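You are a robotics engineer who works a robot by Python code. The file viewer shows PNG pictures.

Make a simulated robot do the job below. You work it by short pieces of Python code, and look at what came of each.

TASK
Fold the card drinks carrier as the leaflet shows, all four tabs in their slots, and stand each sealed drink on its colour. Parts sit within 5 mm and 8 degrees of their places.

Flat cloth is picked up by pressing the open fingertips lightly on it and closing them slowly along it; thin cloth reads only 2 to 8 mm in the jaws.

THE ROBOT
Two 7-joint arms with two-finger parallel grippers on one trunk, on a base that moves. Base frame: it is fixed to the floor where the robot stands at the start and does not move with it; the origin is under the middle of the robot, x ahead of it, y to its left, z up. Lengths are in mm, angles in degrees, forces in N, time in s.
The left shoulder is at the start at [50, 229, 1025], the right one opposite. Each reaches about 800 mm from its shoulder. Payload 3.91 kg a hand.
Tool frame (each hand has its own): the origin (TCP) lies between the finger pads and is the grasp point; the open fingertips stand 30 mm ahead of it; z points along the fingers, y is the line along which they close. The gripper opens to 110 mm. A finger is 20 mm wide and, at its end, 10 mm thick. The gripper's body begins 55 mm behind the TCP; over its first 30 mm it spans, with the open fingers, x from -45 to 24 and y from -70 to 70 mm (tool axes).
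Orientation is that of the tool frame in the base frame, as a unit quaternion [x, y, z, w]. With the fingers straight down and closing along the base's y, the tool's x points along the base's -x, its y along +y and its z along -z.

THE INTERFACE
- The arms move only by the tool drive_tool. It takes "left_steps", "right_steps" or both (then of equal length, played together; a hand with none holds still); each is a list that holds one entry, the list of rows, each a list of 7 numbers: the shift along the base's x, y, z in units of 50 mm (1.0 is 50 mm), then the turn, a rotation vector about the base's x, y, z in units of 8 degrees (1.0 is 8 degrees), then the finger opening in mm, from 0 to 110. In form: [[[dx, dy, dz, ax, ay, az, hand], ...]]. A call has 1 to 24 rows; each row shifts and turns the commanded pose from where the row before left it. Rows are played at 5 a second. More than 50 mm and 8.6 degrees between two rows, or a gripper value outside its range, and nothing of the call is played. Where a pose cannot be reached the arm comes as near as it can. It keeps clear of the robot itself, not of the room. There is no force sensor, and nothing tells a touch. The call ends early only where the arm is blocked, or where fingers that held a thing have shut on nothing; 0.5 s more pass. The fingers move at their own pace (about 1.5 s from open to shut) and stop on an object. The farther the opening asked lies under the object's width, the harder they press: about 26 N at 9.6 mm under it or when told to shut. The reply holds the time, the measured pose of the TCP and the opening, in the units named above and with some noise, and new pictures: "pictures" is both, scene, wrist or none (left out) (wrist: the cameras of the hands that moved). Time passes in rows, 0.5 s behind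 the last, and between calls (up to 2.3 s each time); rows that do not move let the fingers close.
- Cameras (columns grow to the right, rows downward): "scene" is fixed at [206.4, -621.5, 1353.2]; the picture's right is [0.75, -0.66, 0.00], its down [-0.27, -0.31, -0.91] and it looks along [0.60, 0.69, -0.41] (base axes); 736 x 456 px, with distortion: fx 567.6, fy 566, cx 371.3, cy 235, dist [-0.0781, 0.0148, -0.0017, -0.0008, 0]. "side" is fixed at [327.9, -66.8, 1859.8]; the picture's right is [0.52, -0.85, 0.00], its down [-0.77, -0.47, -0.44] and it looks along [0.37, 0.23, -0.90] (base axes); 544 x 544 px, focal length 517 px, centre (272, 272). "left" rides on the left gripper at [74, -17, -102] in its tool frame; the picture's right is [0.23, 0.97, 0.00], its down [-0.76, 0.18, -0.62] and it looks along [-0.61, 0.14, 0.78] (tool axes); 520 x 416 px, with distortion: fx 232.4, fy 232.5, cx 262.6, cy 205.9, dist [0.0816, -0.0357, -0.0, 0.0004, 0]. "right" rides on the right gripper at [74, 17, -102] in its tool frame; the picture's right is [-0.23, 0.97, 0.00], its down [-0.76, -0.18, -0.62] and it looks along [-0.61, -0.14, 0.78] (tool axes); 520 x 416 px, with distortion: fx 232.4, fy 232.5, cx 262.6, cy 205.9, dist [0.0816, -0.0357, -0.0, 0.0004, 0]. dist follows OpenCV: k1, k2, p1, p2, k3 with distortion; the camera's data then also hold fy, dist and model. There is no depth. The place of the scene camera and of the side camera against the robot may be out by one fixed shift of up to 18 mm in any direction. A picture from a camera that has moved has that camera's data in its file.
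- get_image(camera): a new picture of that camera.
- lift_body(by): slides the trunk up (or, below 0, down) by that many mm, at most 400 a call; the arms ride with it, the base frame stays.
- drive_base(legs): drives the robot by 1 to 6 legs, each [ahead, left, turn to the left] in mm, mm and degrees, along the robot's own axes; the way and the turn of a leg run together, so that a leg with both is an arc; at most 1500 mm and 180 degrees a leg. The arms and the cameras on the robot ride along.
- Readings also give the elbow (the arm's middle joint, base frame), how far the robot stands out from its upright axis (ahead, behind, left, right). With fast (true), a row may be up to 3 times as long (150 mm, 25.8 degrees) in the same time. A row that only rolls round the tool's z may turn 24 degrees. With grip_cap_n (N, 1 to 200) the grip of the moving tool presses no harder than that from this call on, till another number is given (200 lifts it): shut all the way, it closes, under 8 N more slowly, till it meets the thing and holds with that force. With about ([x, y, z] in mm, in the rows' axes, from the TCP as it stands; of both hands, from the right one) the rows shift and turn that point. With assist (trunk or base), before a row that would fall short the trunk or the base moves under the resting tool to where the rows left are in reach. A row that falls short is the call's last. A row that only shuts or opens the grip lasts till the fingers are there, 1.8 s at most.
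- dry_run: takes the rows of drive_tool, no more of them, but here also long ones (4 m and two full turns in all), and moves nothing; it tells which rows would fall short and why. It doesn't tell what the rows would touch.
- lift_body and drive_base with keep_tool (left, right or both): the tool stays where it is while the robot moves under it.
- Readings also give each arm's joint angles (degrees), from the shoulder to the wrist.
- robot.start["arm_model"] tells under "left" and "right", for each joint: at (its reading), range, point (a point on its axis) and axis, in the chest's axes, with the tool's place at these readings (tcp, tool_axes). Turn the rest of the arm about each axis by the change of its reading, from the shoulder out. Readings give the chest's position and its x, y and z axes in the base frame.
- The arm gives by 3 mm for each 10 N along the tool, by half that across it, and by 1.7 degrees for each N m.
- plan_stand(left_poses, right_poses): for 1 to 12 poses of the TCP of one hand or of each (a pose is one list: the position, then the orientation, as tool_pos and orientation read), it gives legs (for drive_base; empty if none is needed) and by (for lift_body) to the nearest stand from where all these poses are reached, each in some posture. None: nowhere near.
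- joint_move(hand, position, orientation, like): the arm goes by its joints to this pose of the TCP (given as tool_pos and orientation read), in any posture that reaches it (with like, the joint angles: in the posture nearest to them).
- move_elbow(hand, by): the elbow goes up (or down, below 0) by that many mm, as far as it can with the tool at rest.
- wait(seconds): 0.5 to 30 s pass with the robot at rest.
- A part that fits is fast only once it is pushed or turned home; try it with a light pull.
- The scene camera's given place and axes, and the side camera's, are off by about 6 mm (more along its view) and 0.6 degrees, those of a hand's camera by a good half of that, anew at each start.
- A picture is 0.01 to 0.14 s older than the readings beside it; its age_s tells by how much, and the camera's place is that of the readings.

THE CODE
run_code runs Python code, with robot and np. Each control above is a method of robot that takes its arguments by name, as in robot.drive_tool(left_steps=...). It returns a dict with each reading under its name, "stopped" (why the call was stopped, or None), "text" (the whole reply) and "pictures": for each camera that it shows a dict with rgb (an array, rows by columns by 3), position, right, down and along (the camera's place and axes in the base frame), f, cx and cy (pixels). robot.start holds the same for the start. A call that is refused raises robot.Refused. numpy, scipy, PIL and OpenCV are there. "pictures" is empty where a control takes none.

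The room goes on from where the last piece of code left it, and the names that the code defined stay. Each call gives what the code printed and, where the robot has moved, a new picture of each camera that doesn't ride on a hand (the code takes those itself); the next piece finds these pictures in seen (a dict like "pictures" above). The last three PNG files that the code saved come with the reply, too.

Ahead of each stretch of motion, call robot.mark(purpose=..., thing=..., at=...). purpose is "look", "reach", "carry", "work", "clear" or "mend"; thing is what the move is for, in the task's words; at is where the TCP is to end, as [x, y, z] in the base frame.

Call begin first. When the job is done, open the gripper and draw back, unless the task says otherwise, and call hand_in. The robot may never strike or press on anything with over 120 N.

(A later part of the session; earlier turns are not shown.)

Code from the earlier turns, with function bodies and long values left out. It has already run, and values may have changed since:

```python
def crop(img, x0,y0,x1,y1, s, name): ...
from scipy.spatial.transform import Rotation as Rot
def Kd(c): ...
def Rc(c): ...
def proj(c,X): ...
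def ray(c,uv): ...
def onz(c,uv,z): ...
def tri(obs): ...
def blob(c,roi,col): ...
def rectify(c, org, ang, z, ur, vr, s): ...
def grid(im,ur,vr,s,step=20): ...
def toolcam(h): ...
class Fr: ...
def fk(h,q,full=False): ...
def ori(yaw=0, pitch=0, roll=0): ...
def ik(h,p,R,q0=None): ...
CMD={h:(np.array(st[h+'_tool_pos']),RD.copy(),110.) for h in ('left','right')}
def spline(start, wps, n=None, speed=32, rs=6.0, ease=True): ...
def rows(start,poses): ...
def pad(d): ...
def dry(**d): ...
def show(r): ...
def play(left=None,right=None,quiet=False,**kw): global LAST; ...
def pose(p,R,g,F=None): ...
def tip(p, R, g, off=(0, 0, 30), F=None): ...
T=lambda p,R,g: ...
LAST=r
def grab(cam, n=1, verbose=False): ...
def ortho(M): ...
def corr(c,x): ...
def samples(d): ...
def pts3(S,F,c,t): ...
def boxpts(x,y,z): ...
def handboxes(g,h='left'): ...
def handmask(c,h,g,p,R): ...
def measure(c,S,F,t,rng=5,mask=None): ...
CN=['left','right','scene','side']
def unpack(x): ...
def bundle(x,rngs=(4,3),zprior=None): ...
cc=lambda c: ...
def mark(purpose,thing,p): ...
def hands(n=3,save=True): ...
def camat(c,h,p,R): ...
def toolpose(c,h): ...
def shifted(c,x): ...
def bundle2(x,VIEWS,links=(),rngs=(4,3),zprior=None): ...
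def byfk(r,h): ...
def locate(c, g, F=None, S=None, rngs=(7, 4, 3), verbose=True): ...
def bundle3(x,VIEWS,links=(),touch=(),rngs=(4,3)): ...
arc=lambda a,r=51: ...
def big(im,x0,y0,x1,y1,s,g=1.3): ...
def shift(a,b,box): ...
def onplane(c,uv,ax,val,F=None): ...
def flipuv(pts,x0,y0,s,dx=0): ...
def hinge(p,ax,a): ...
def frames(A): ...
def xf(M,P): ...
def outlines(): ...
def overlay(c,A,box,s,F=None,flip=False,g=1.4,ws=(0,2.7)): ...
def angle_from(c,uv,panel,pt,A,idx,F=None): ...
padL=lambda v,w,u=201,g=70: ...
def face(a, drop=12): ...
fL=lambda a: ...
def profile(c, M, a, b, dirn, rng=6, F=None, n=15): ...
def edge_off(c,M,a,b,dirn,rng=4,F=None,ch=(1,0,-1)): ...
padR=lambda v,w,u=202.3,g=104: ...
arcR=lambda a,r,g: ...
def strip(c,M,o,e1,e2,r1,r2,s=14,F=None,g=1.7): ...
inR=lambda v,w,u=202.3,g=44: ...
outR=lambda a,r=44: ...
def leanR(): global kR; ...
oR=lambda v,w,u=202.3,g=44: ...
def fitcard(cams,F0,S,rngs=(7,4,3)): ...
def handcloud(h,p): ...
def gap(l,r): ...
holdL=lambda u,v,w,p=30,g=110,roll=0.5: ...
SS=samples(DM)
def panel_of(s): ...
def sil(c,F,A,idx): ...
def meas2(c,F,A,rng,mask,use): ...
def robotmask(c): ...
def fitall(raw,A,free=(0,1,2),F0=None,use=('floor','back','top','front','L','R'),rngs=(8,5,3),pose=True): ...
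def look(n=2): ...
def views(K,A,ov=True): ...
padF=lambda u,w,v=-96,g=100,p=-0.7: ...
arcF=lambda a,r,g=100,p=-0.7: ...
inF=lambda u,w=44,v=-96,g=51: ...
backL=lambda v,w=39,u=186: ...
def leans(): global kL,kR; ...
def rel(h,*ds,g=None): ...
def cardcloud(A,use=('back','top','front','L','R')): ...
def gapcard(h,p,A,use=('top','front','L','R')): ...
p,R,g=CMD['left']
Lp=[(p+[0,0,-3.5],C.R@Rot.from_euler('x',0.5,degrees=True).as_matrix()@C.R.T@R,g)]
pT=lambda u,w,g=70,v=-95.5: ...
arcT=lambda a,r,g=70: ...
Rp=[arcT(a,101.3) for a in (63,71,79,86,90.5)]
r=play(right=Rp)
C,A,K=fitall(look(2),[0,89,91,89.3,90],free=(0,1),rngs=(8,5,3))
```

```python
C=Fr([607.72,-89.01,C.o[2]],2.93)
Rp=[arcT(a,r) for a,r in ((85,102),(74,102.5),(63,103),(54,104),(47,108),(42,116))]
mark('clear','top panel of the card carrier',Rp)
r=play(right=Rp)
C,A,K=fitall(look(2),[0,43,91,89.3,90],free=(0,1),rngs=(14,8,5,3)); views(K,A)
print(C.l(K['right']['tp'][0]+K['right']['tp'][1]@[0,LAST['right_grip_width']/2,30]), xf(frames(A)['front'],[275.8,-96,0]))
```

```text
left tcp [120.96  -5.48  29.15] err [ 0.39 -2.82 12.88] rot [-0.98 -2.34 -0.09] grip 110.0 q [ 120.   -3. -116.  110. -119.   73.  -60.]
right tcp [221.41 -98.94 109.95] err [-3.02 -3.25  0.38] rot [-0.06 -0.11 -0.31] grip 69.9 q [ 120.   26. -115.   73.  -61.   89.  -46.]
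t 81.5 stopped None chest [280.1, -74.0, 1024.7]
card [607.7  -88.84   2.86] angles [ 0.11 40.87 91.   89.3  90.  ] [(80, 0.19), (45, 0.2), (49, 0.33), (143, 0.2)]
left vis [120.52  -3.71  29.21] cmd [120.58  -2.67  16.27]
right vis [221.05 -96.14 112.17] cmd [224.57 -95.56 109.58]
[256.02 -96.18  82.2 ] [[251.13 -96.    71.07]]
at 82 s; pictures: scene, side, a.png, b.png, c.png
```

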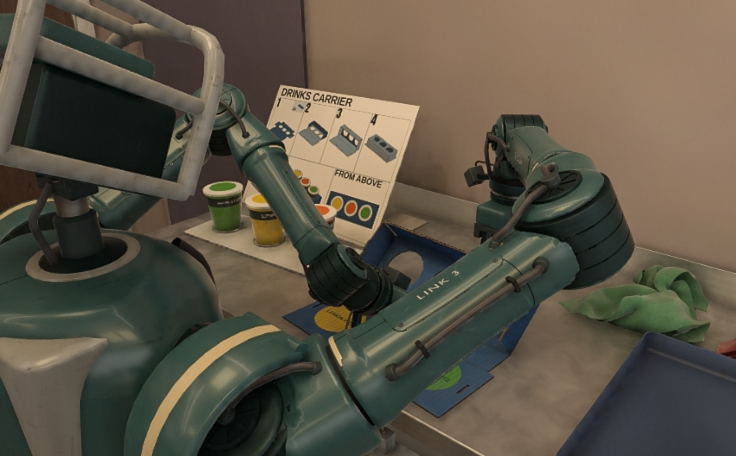

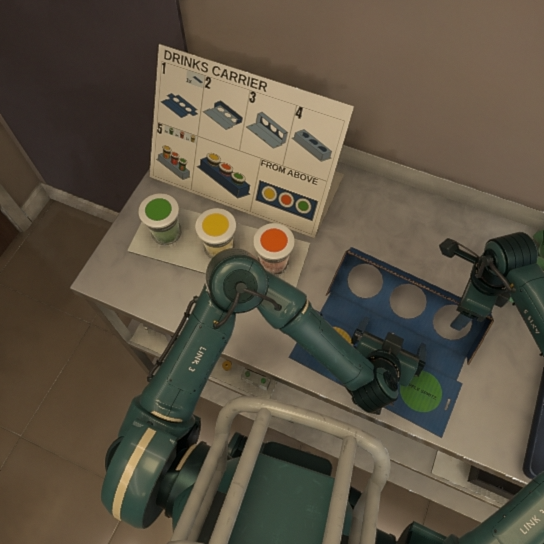

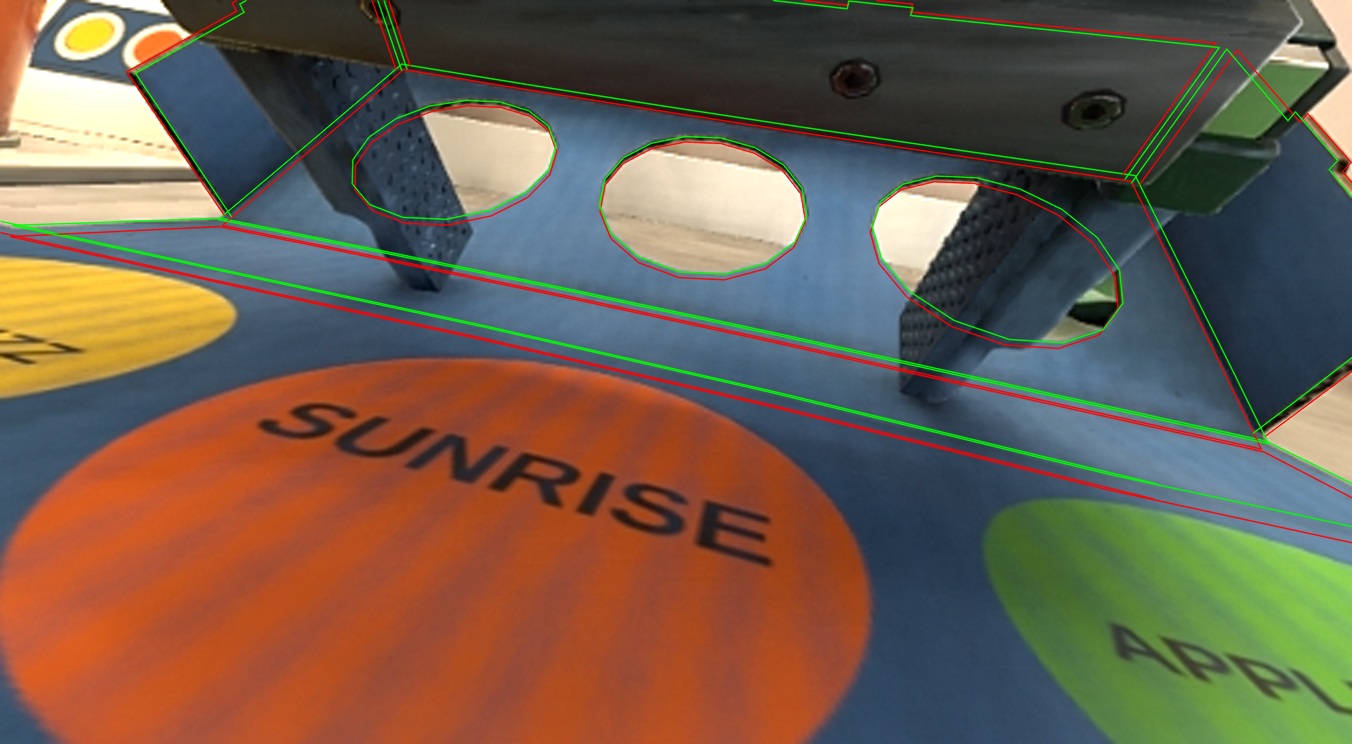

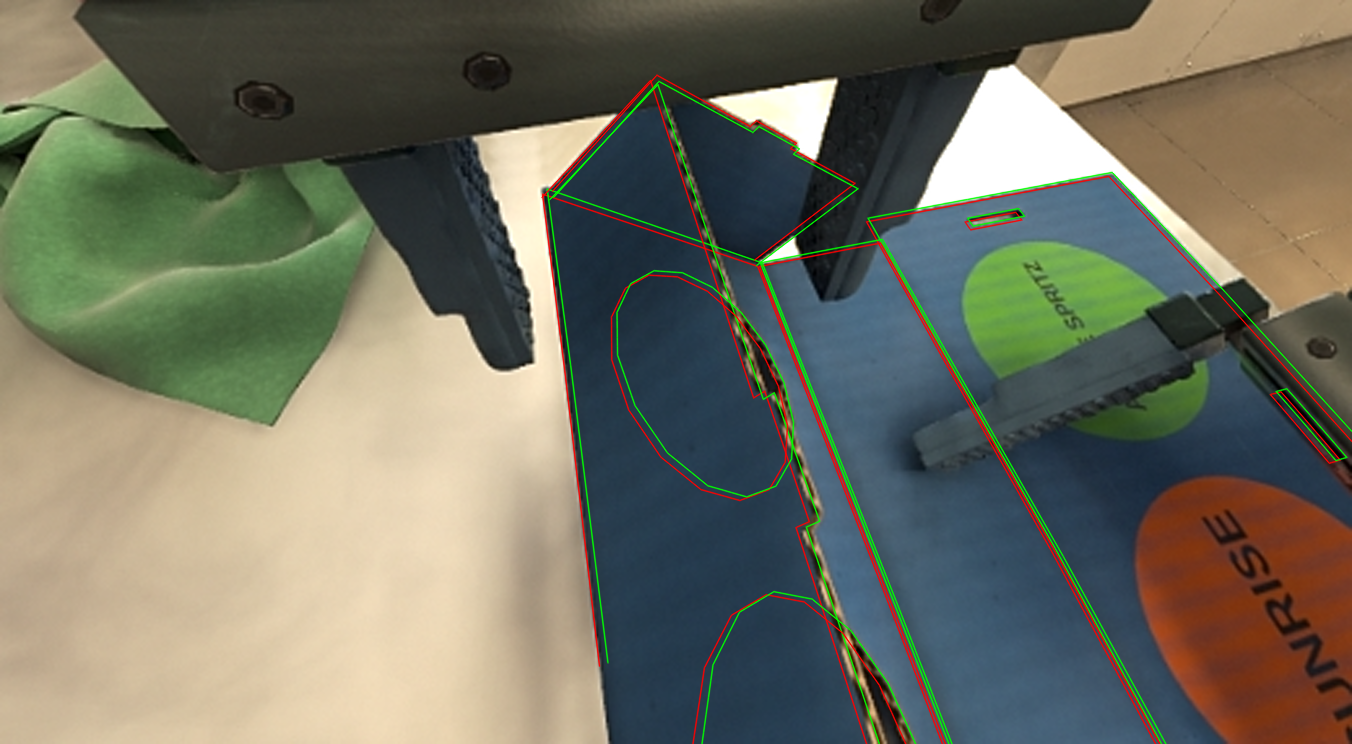

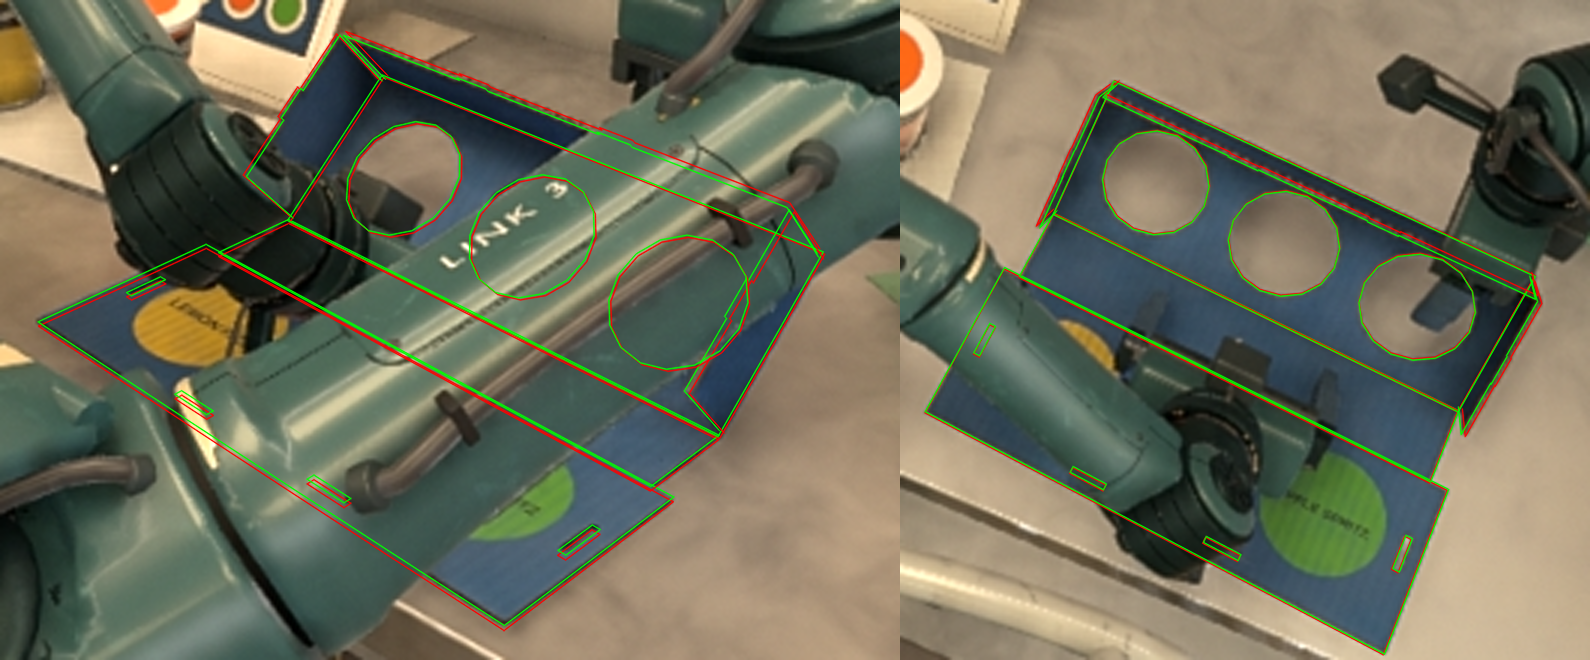

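```python
OFF=np.array([2.5,0.5,-0.3])
pP=lambda u,w,v=-58,g=74: tip(np.array([u,v,w])+OFF,ori(-90,-2),g,off=(0,g/2,30))
def push(a1,a2,d=15,g=74):
    M=frames([a1,a2,90,90,90])['top']
    p=xf(M,[275.8,0,-0.15])[0]-[0,0,d] if a1+a2<88 else xf(M,[275.8-d,0,-0.15])[0]
    return pP(p[0],p[2],g=g)
H=holdL(35,42,-9,38,roll=0.7); Hr=holdL(35,42,3,39.5)
up=(CMD['left'][0]+[0,0,20],CMD['left'][1],110.)
Lp=[(CMD['left'][0]+[0,0,11],CMD['left'][1],110.),up]+spline(up,[holdL(80,20,16,43),holdL(36,42,9,38),H],n=8)
Rp=spline(CMD['right'],[pP(258,68,-75),pP(255,56)],n=10)
seq=[(0,a) for a in (44,52,62,72,82,88)]+[(a,88) for a in (5,12,20,30,40,48,55,60,65)]
print([(s,gap(Hr,push(*s)),gapcard('left',Hr,[*s,91,90,90])) for s in seq])
r=dry(left=Lp[-1:],right=Rp[-1:]+[push(*s) for s in seq]+[push(75,88),push(90,90)])
r=dry(left=Lp,right=Rp)
```

```text
[((0, 44), 127, 98), ((0, 52), 121, 92), ((0, 62), 111, 86), ((0, 72), 95, 81), ((0, 82), 78, 79), ((0, 88), 67, 78), ((5, 88), 61, 77), ((12, 88), 53, 73), ((20, 88), 41, 59), ((30, 88), 26, 43), ((40, 88), 17, 33), ((48, 88), 16, 28), ((55, 88), 16, 16), ((60, 88), 16, 7), ((65, 88), 16, 2)]
every row is in reach
every row is in reach
at 82 s; pictures: scene, side
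```

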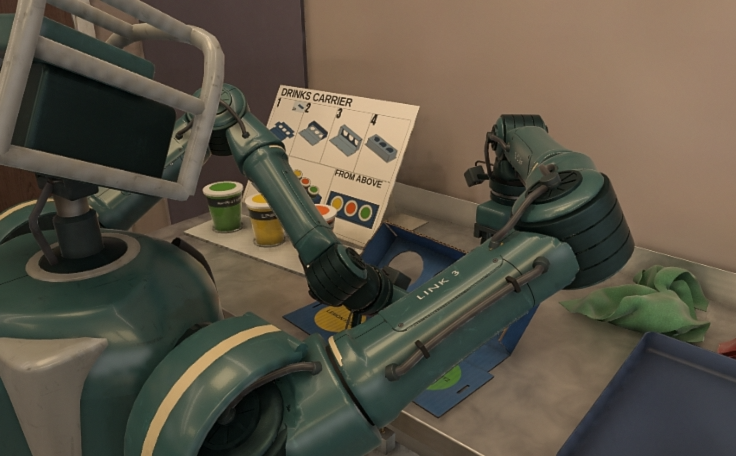

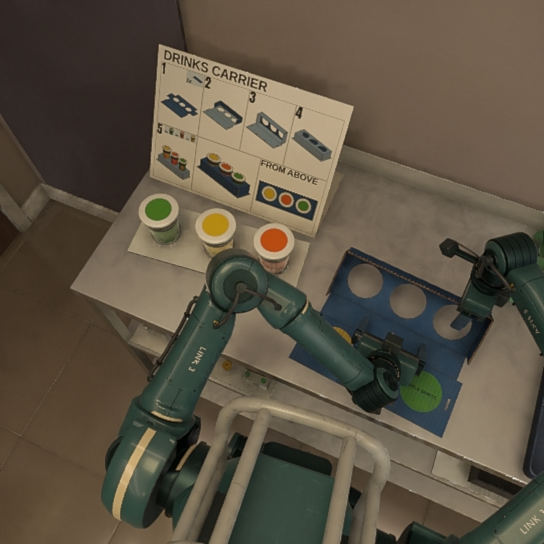

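```python
mark('reach','top panel of the card carrier',Rp)
r=play(left=Lp,right=Rp)
C,A,K=fitall(look(2),[0,41,91,89.3,90],free=(1,),rngs=(14,8,5,3)); views(K,A)
padpos=lambda: C.l(K['right']['tp'][0]+K['right']['tp'][1]@[0,LAST['right_grip_width']/2,30])
print(padpos(), xf(frames(A)['front'],[275.8,-58,0]))
```

```text
left tcp [23.79 41.5  32.05] err [-0.62 -0.13 11.26] rot [-0.7  -1.77 -0.18] grip 109.3 q [ 124.    5. -110.  130. -109.   76.  -55.]
right tcp [220.62 -59.32  85.35] err [-0.95 -1.82 -1.62] rot [-0.11 -0.05  0.06] grip 74.0 q [ 116.   21. -114.   72.  -61.   87.  -42.]
t 84.0 stopped None chest [279.1, -73.6, 1026.9]
card [607.6  -89.19   2.92] angles [ 0.   40.54 91.   89.3  90.  ] [(101, 0.1), (50, 0.11), (49, 0.2), (183, 0.12)]
left vis [24.2  42.32 32.  ] cmd [24.57 41.95 20.79]
right vis [220.96 -57.81  85.86] cmd [221.62 -57.41  86.97]
[256.93 -57.93  54.65] [[251.65 -58.    70.37]]
at 84 s; pictures: scene, side, a.png, b.png, c.png
```

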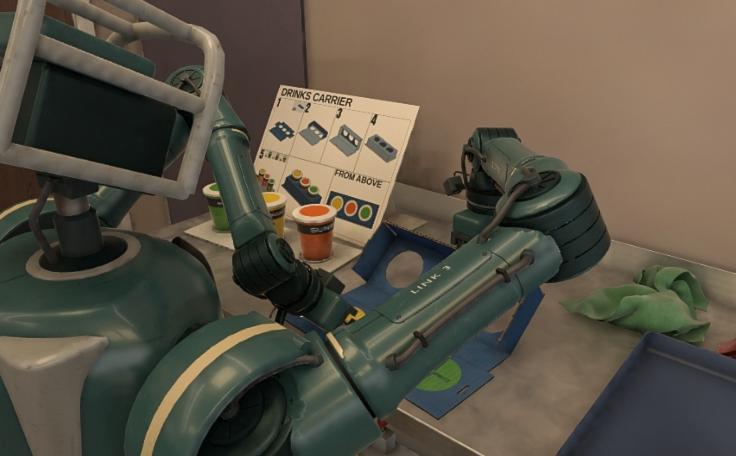

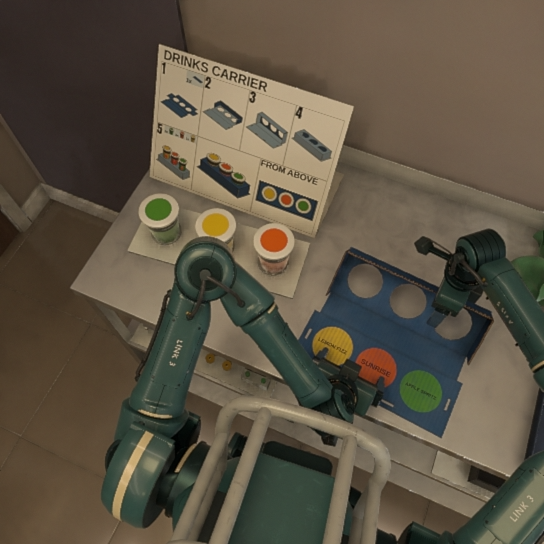

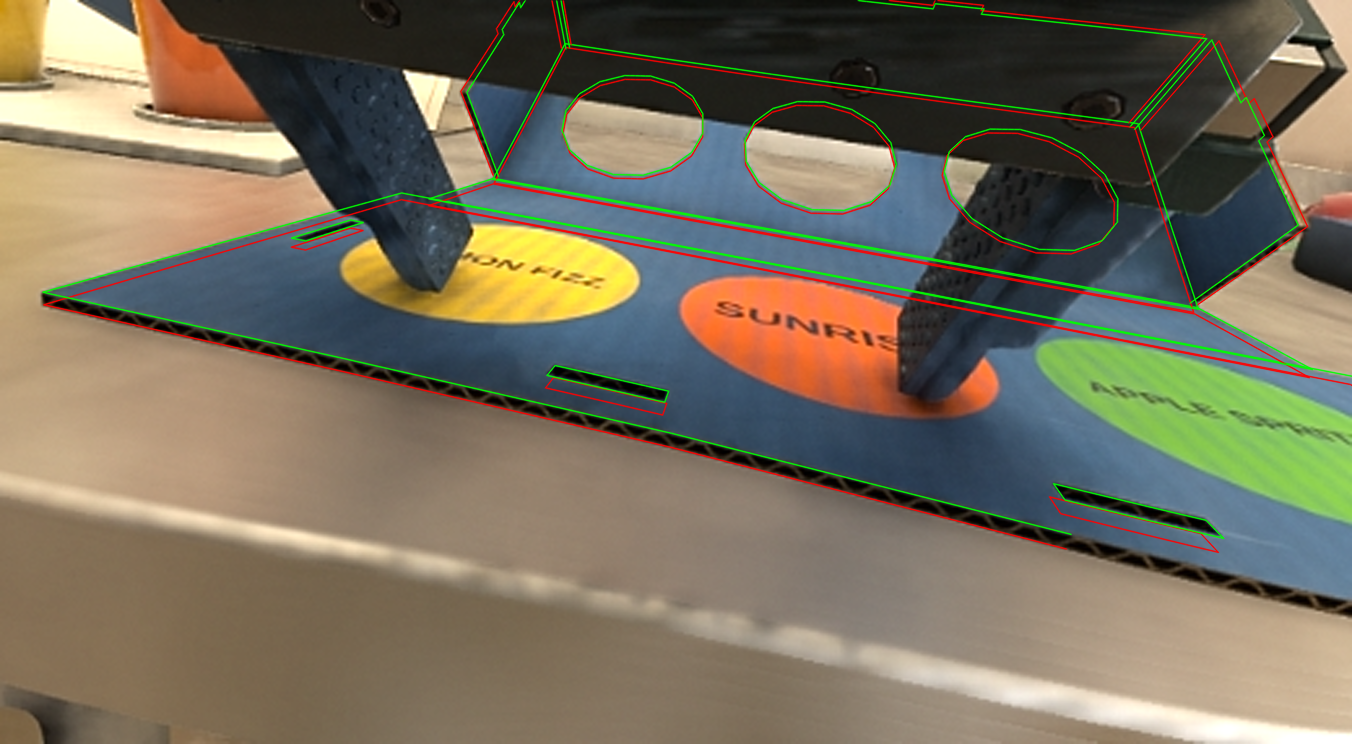

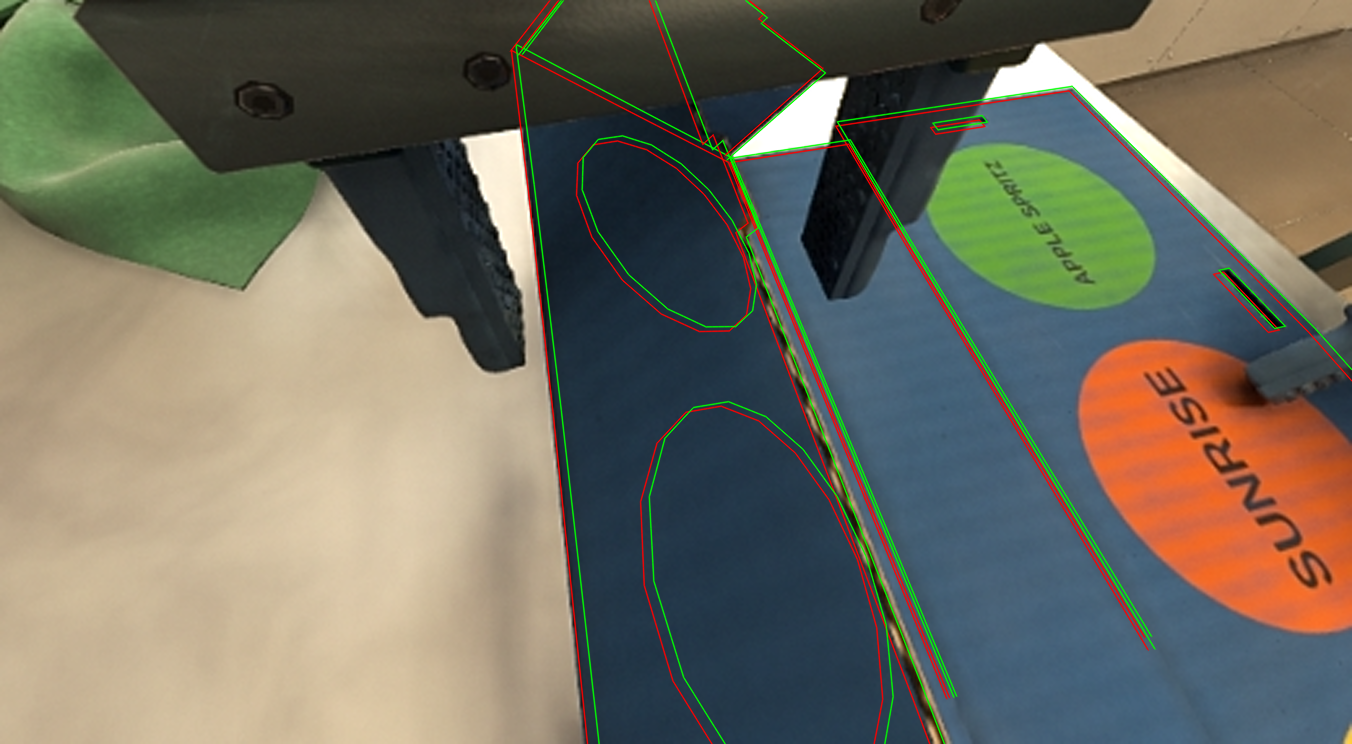

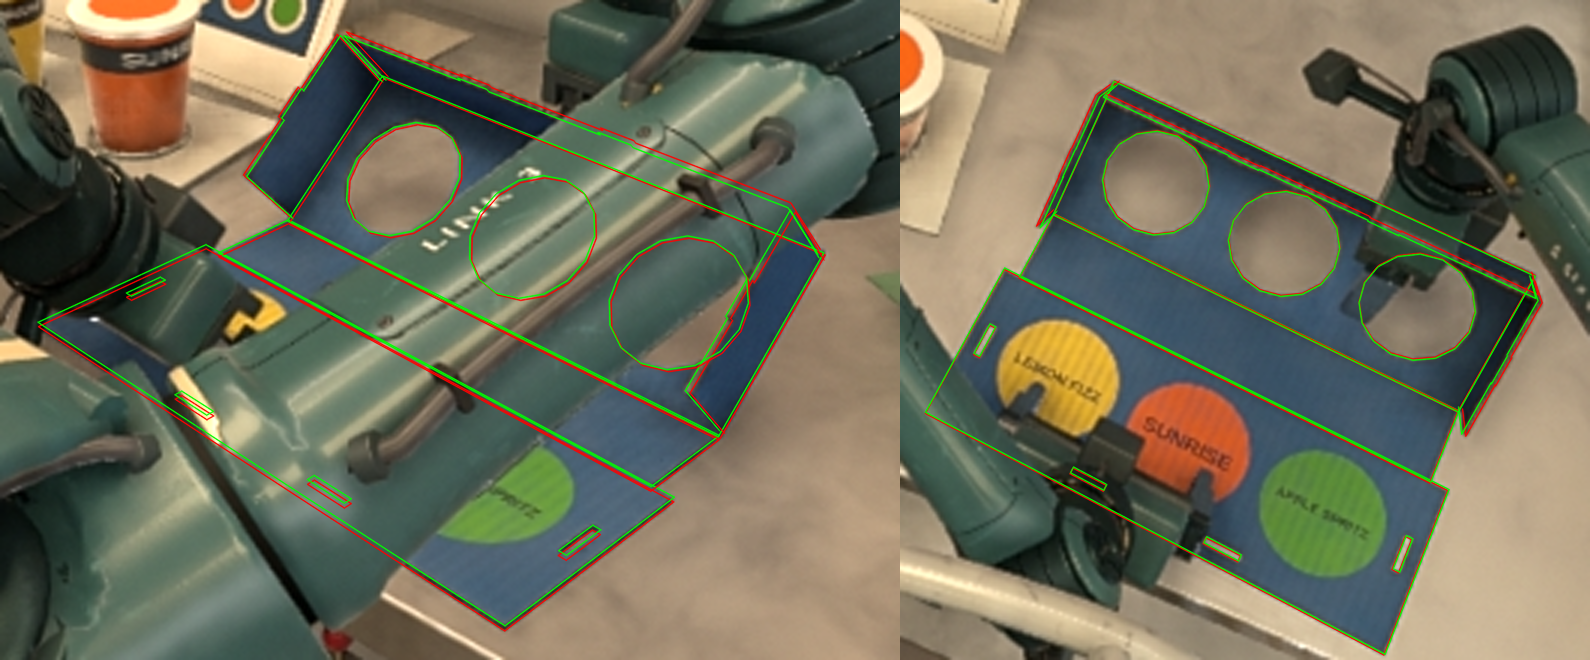

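```python
OFF=np.array([0.5,0.4,0.4])
Rp=[push(0,a) for a in (41,46,54,63,72,81,88)]+[push(a,88) for a in (6,13,20,26)]
mark('work','back wall of the card carrier',Rp)
r=play(right=Rp)
C,A,K=fitall(look(2),[24,89,91,89.3,90],free=(0,1),rngs=(14,8,5,3)); views(K,A)
intop=lambda: xf(np.linalg.inv(frames(A)['top']),padpos())[0]
print(padpos(), intop())
```

```text
left tcp [23.85 41.73 32.05] err [-0.72 -0.23 11.26] rot [-0.7  -1.88 -0.18] grip 109.8 q [ 124.    5. -110.  130. -109.   76.  -55.]
right tcp [ 95.54 -60.46 139.75] err [ 0.64 -2.86  0.19] rot [-0.12 -0.21 -0.  ] grip 74.4 q [ 130.   32. -111.  101.  -55.   87.  -24.]
t 86.7 stopped None chest [280.5, -74.0, 1026.0]
card [607.75 -89.01   2.67] angles [23.44 89.98 91.   89.3  90.  ] [(71, 0.1), (44, 0.18), (24, 0.11), (112, 0.16)]
left vis [24.18 42.23 31.95] cmd [24.24 41.88 20.79]
right vis [ 95.16 -57.69 137.26] cmd [ 94.99 -57.37 139.56]
[131.34 -57.95 106.04] [261.15 -57.95   0.62]
at 87 s; pictures: scene, side, a.png, b.png, c.png
```

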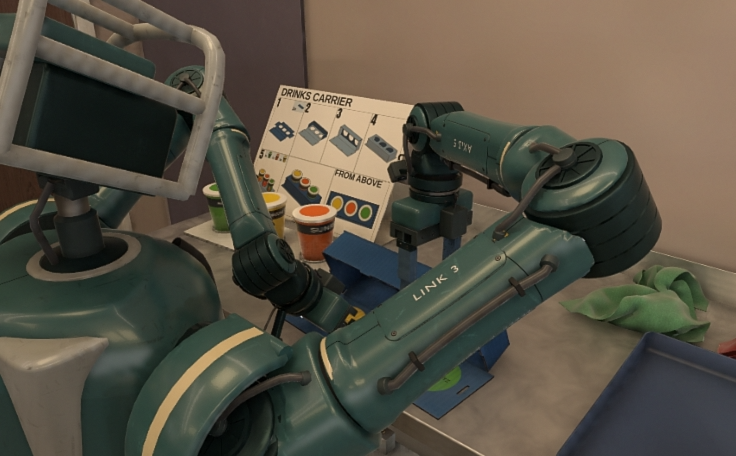

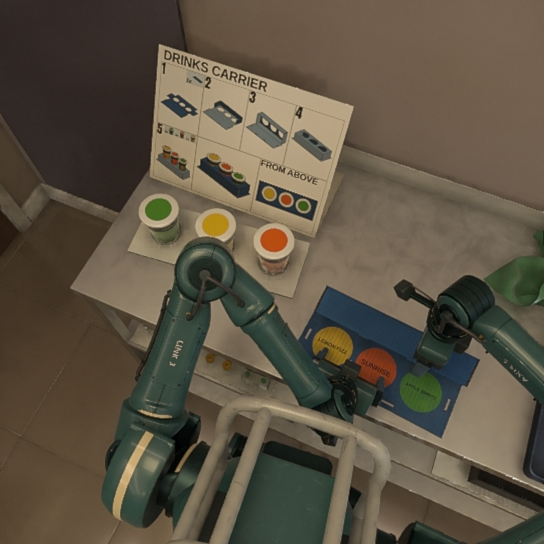

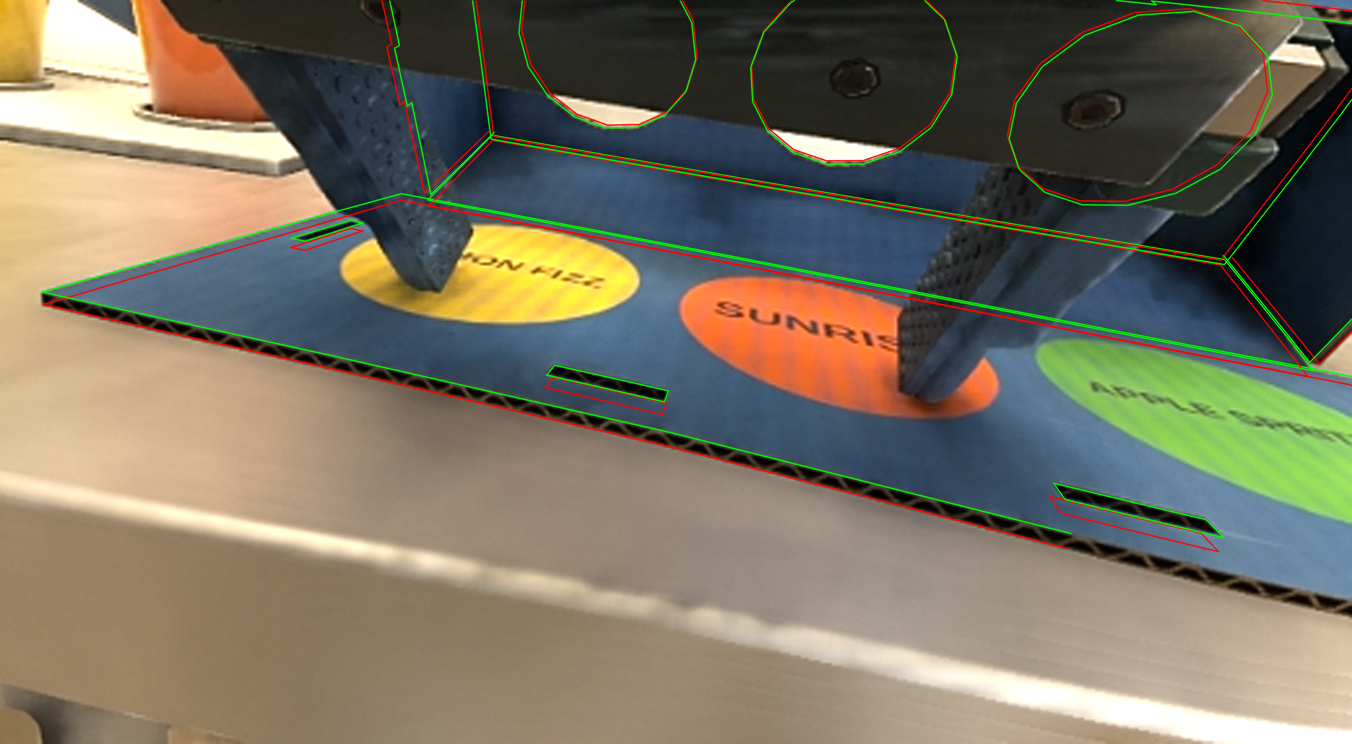

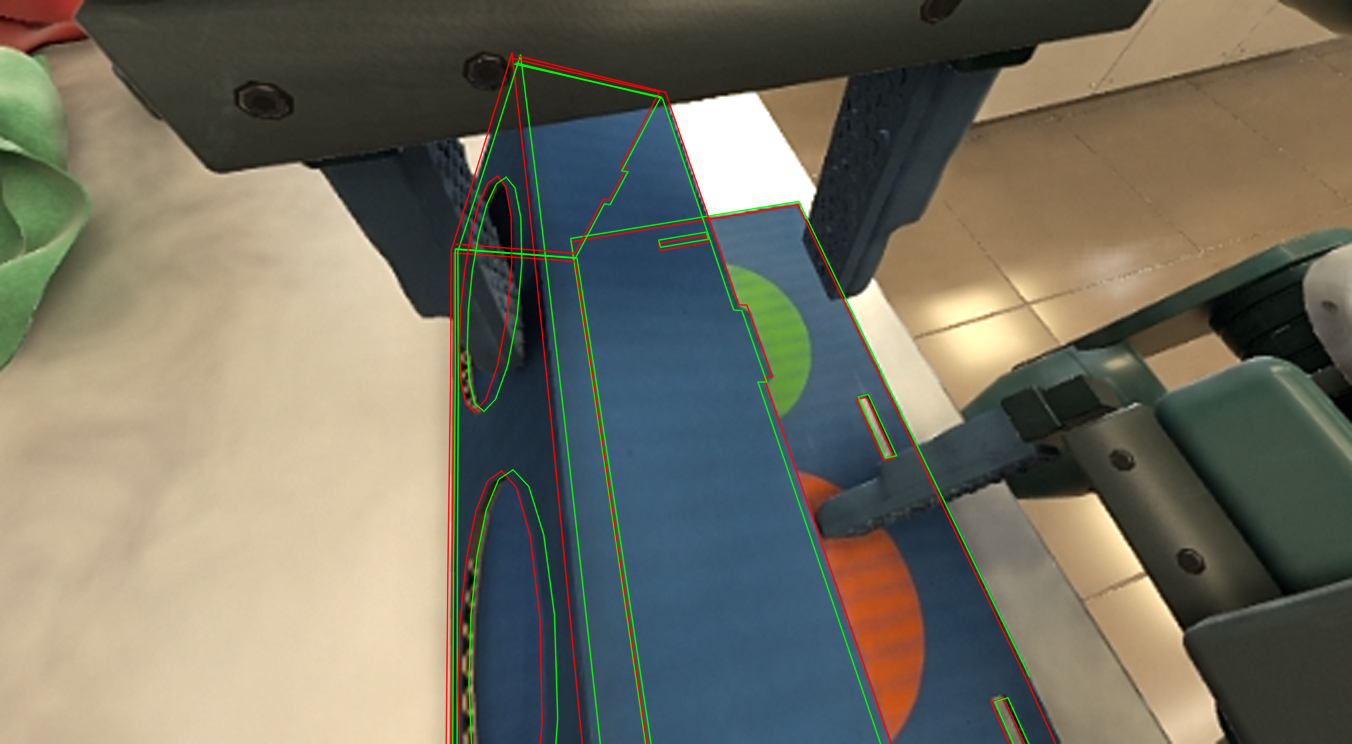

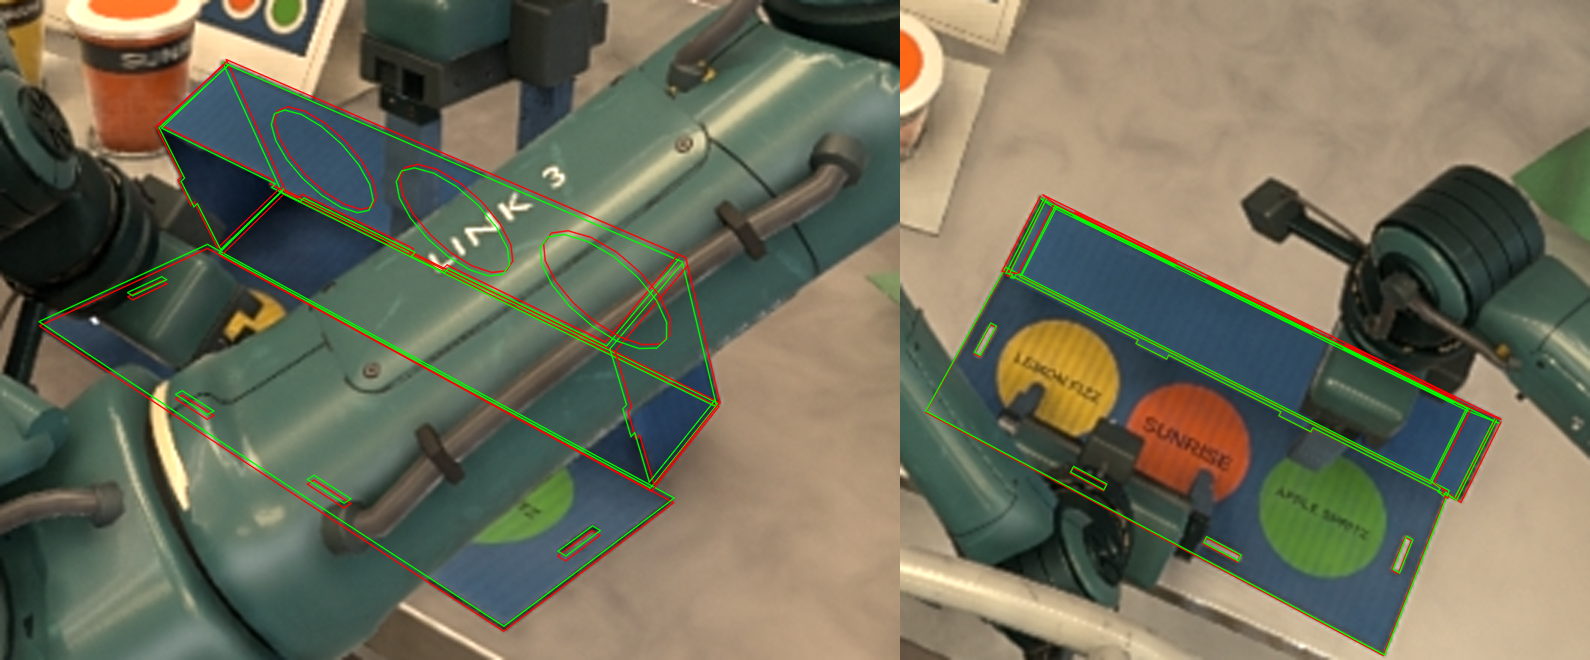

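```python
Rp=[push(a,88) for a in (32,39,46,52,55.5)]
mark('work','back wall of the card carrier',Rp)
r=play(right=Rp)
C,A,K=fitall(look(2),[54,89,91,89.3,90],free=(0,1),rngs=(8,5,3)); views(K,A)
print(padpos(), intop())
```

```text
left tcp [23.42 41.66 32.05] err [-0.82 -0.22 11.26] rot [-0.69 -1.88 -0.18] grip 109.8 q [ 124.    5. -110.  130. -109.   76.  -55.]
right tcp [ 39.15 -58.78 133.75] err [-1.49 -1.18  1.2 ] rot [-0.3  -0.37 -0.56] grip 74.2 q [ 134.   35. -111.  113.  -53.   84.  -16.]
t 88.0 stopped None chest [280.2, -74.1, 1025.7]
card [607.49 -89.22   2.84] angles [48.04 93.18 91.   89.3  90.  ] [(69, 0.1), (33, 0.12), (13, 0.1), (46, 0.21)]
left vis [24.13 42.24 31.95] cmd [24.63 42.02 20.79]
right vis [ 45.64 -58.6  132.45] cmd [ 40.75 -57.51 132.56]
[ 80.86 -59.09 100.27] [263.76 -59.09   0.97]
at 88 s; pictures: scene, side, a.png, b.png, c.png
```

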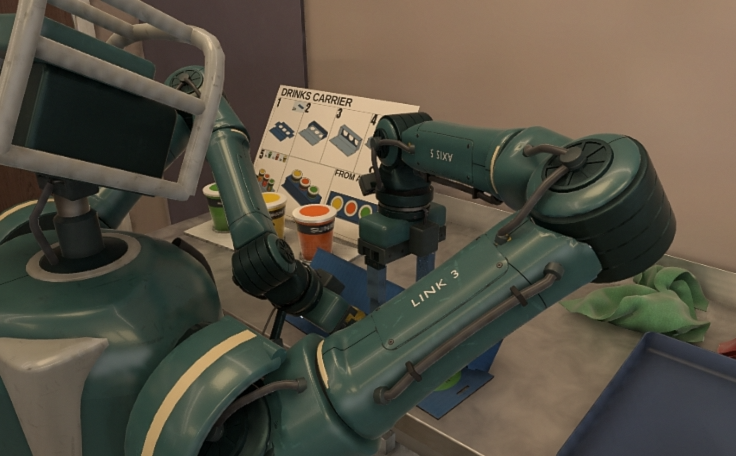

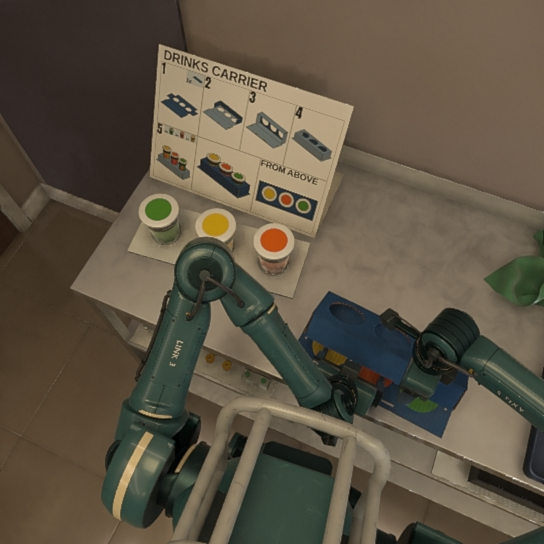

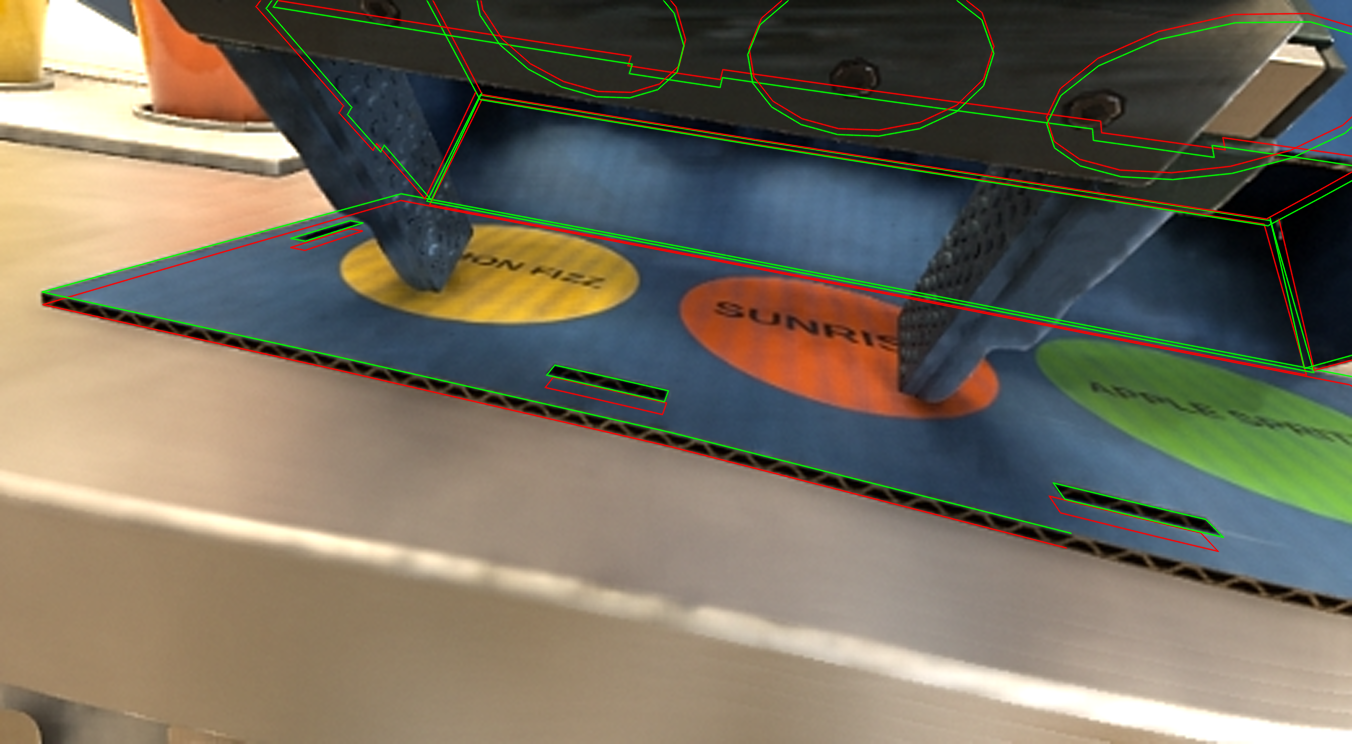

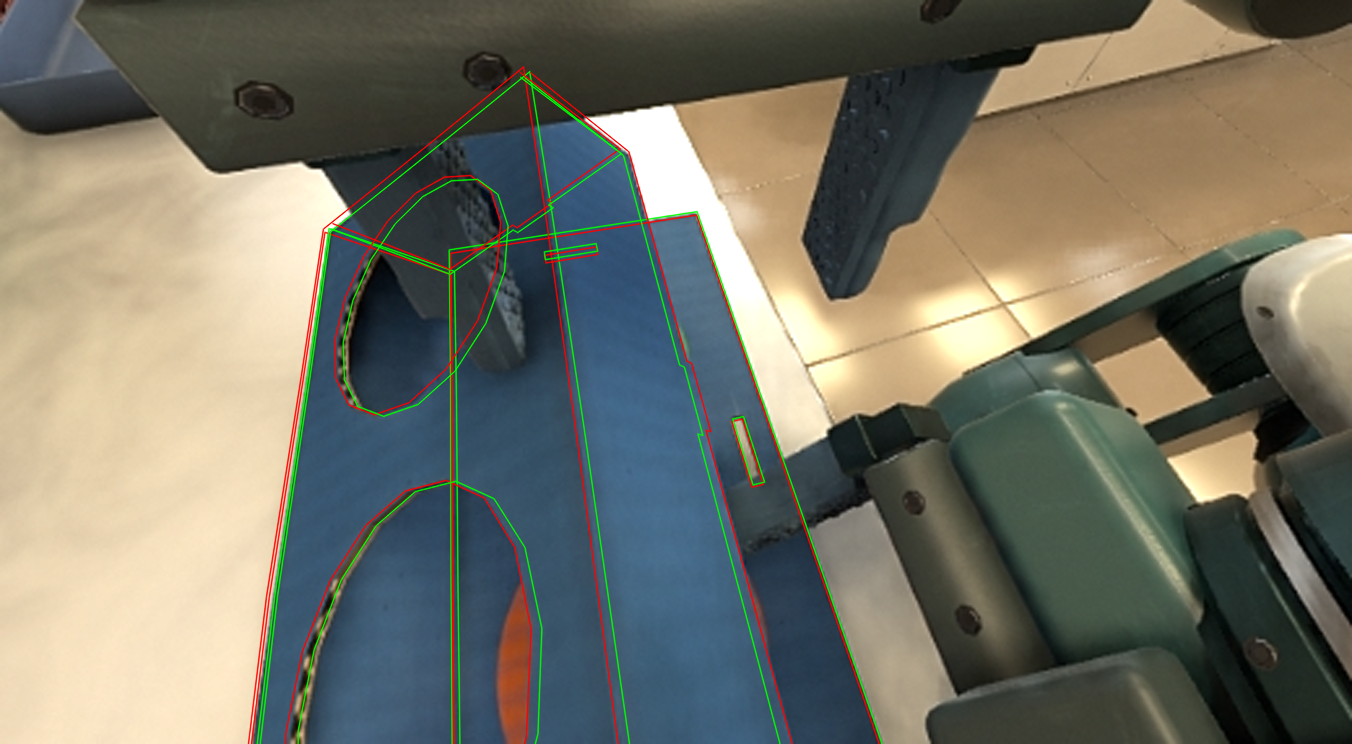

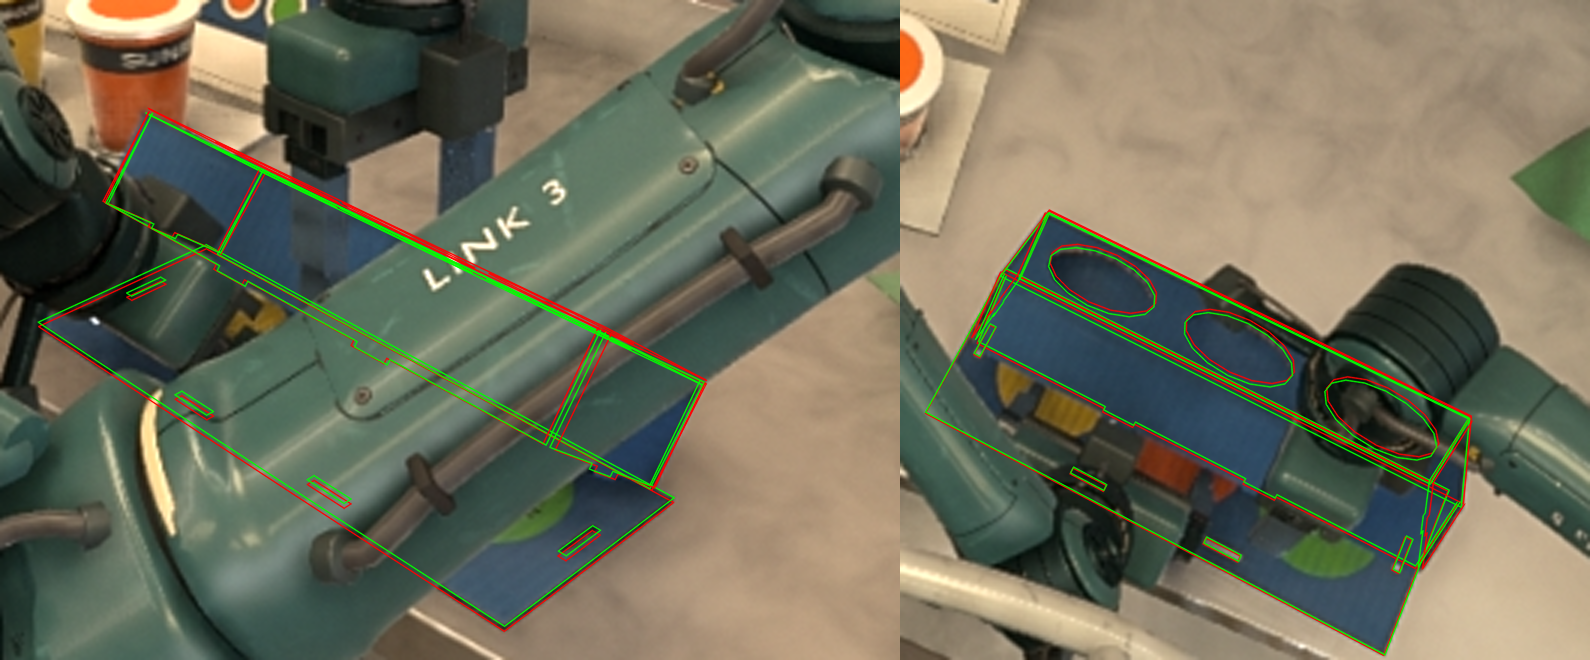

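```python
RECT={'floor':(0,117.5,-161.5,161.5),'back':(116.5,171,-149.5,149.5),'top':(171,275.8,-149.5,149.5),'front':(275.8,328.7,-146.5,146.5),'L':(174.1,272.8,149.5,202.5),'R':(174.1,272.8,-202.5,-149.5)}
def hit(c,F,A,uv):
    # nearest card panel along each pixel's ray: distance, panel index, and whether on a colour disc
    v=ray(c,uv)@F.R; p=F.l(c['position']); M=frames(A); best=np.full(len(v),np.inf); who=np.full(len(v),-1); disc=np.zeros(len(v),bool)
    for k,(n,(a,b,cc_,d)) in enumerate(RECT.items()):
        Mi=np.linalg.inv(M[n]); q=xf(Mi,p)[0]; w=v@Mi[:3,:3].T; t=(1.35-q[2])/w[:,2]; P=q+w*t[:,None]
        ok=(t>0)&(P[:,0]>a)&(P[:,0]<b)&(P[:,1]>cc_)&(P[:,1]<d); dv=P[:,1]-np.clip(np.round(P[:,1]/94.6),-1,1)*94.6
        if n=='top': ok&=np.hypot(P[:,0]-223.3,dv)>36
        ok&=t<best; best[ok]=t[ok]; who[ok]=k; disc[ok]=((np.hypot(P[:,0]-64.1,dv)<40.6)&(P[:,1]>-47))[ok] if n=='floor' else False
    return best,who,disc
_meas2=meas2
def meas2(c,F,A,rng,mask,use):
    o=_meas2(c,F,A,rng,mask,use)
    if not len(o): return o
    idx=o[:,0].astype(int); a,n,X=sil(c,F,A,idx); dist=np.linalg.norm(X-c['position'],axis=1)
    di,wi,_=hit(c,F,A,a-3*n); do,wo,disc=hit(c,F,A,a+3*n)
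    ok=(di>dist-15)&(do>dist-15)&((wo<0)|disc|(SS[idx,4]>0))&(wi>=0)
    return o[ok]
def look(n=2,cmd=()):
    raw={k:grab(k,n) for k in CN}
    for h in CN[:2]:
        p,R=toolpose(raw[h],h); p=(p+np.array(LAST[h+'_tool_pos']))/2+(C.R@[0,1.5,0] if h=='right' else 0)
        if h in cmd: p=(p+CMD[h][0])/2
        raw[h]=camat(raw[h],h,p,R)
    return raw
raw=look(3,('right',)); C,A,K=fitall(raw,[54,89,91,89.3,90],free=(0,1),rngs=(5,4,3)); views(K,A)
print(padpos(), intop())
```

```text
card [607.46 -89.18   2.84] angles [51.14 91.23 91.   89.3  90.  ] [(66, 0.1), (19, 0.05), (12, 0.11), (33, 0.19)]
left vis [24.16 42.2  31.93] cmd [24.67 41.97 20.79]
right vis [ 41.09 -58.49 132.92] cmd [ 40.77 -57.57 132.56]
[ 77.33 -59.04 101.89] [264.58 -59.04   0.13]
at 88 s; pictures: a.png, b.png, c.png
```

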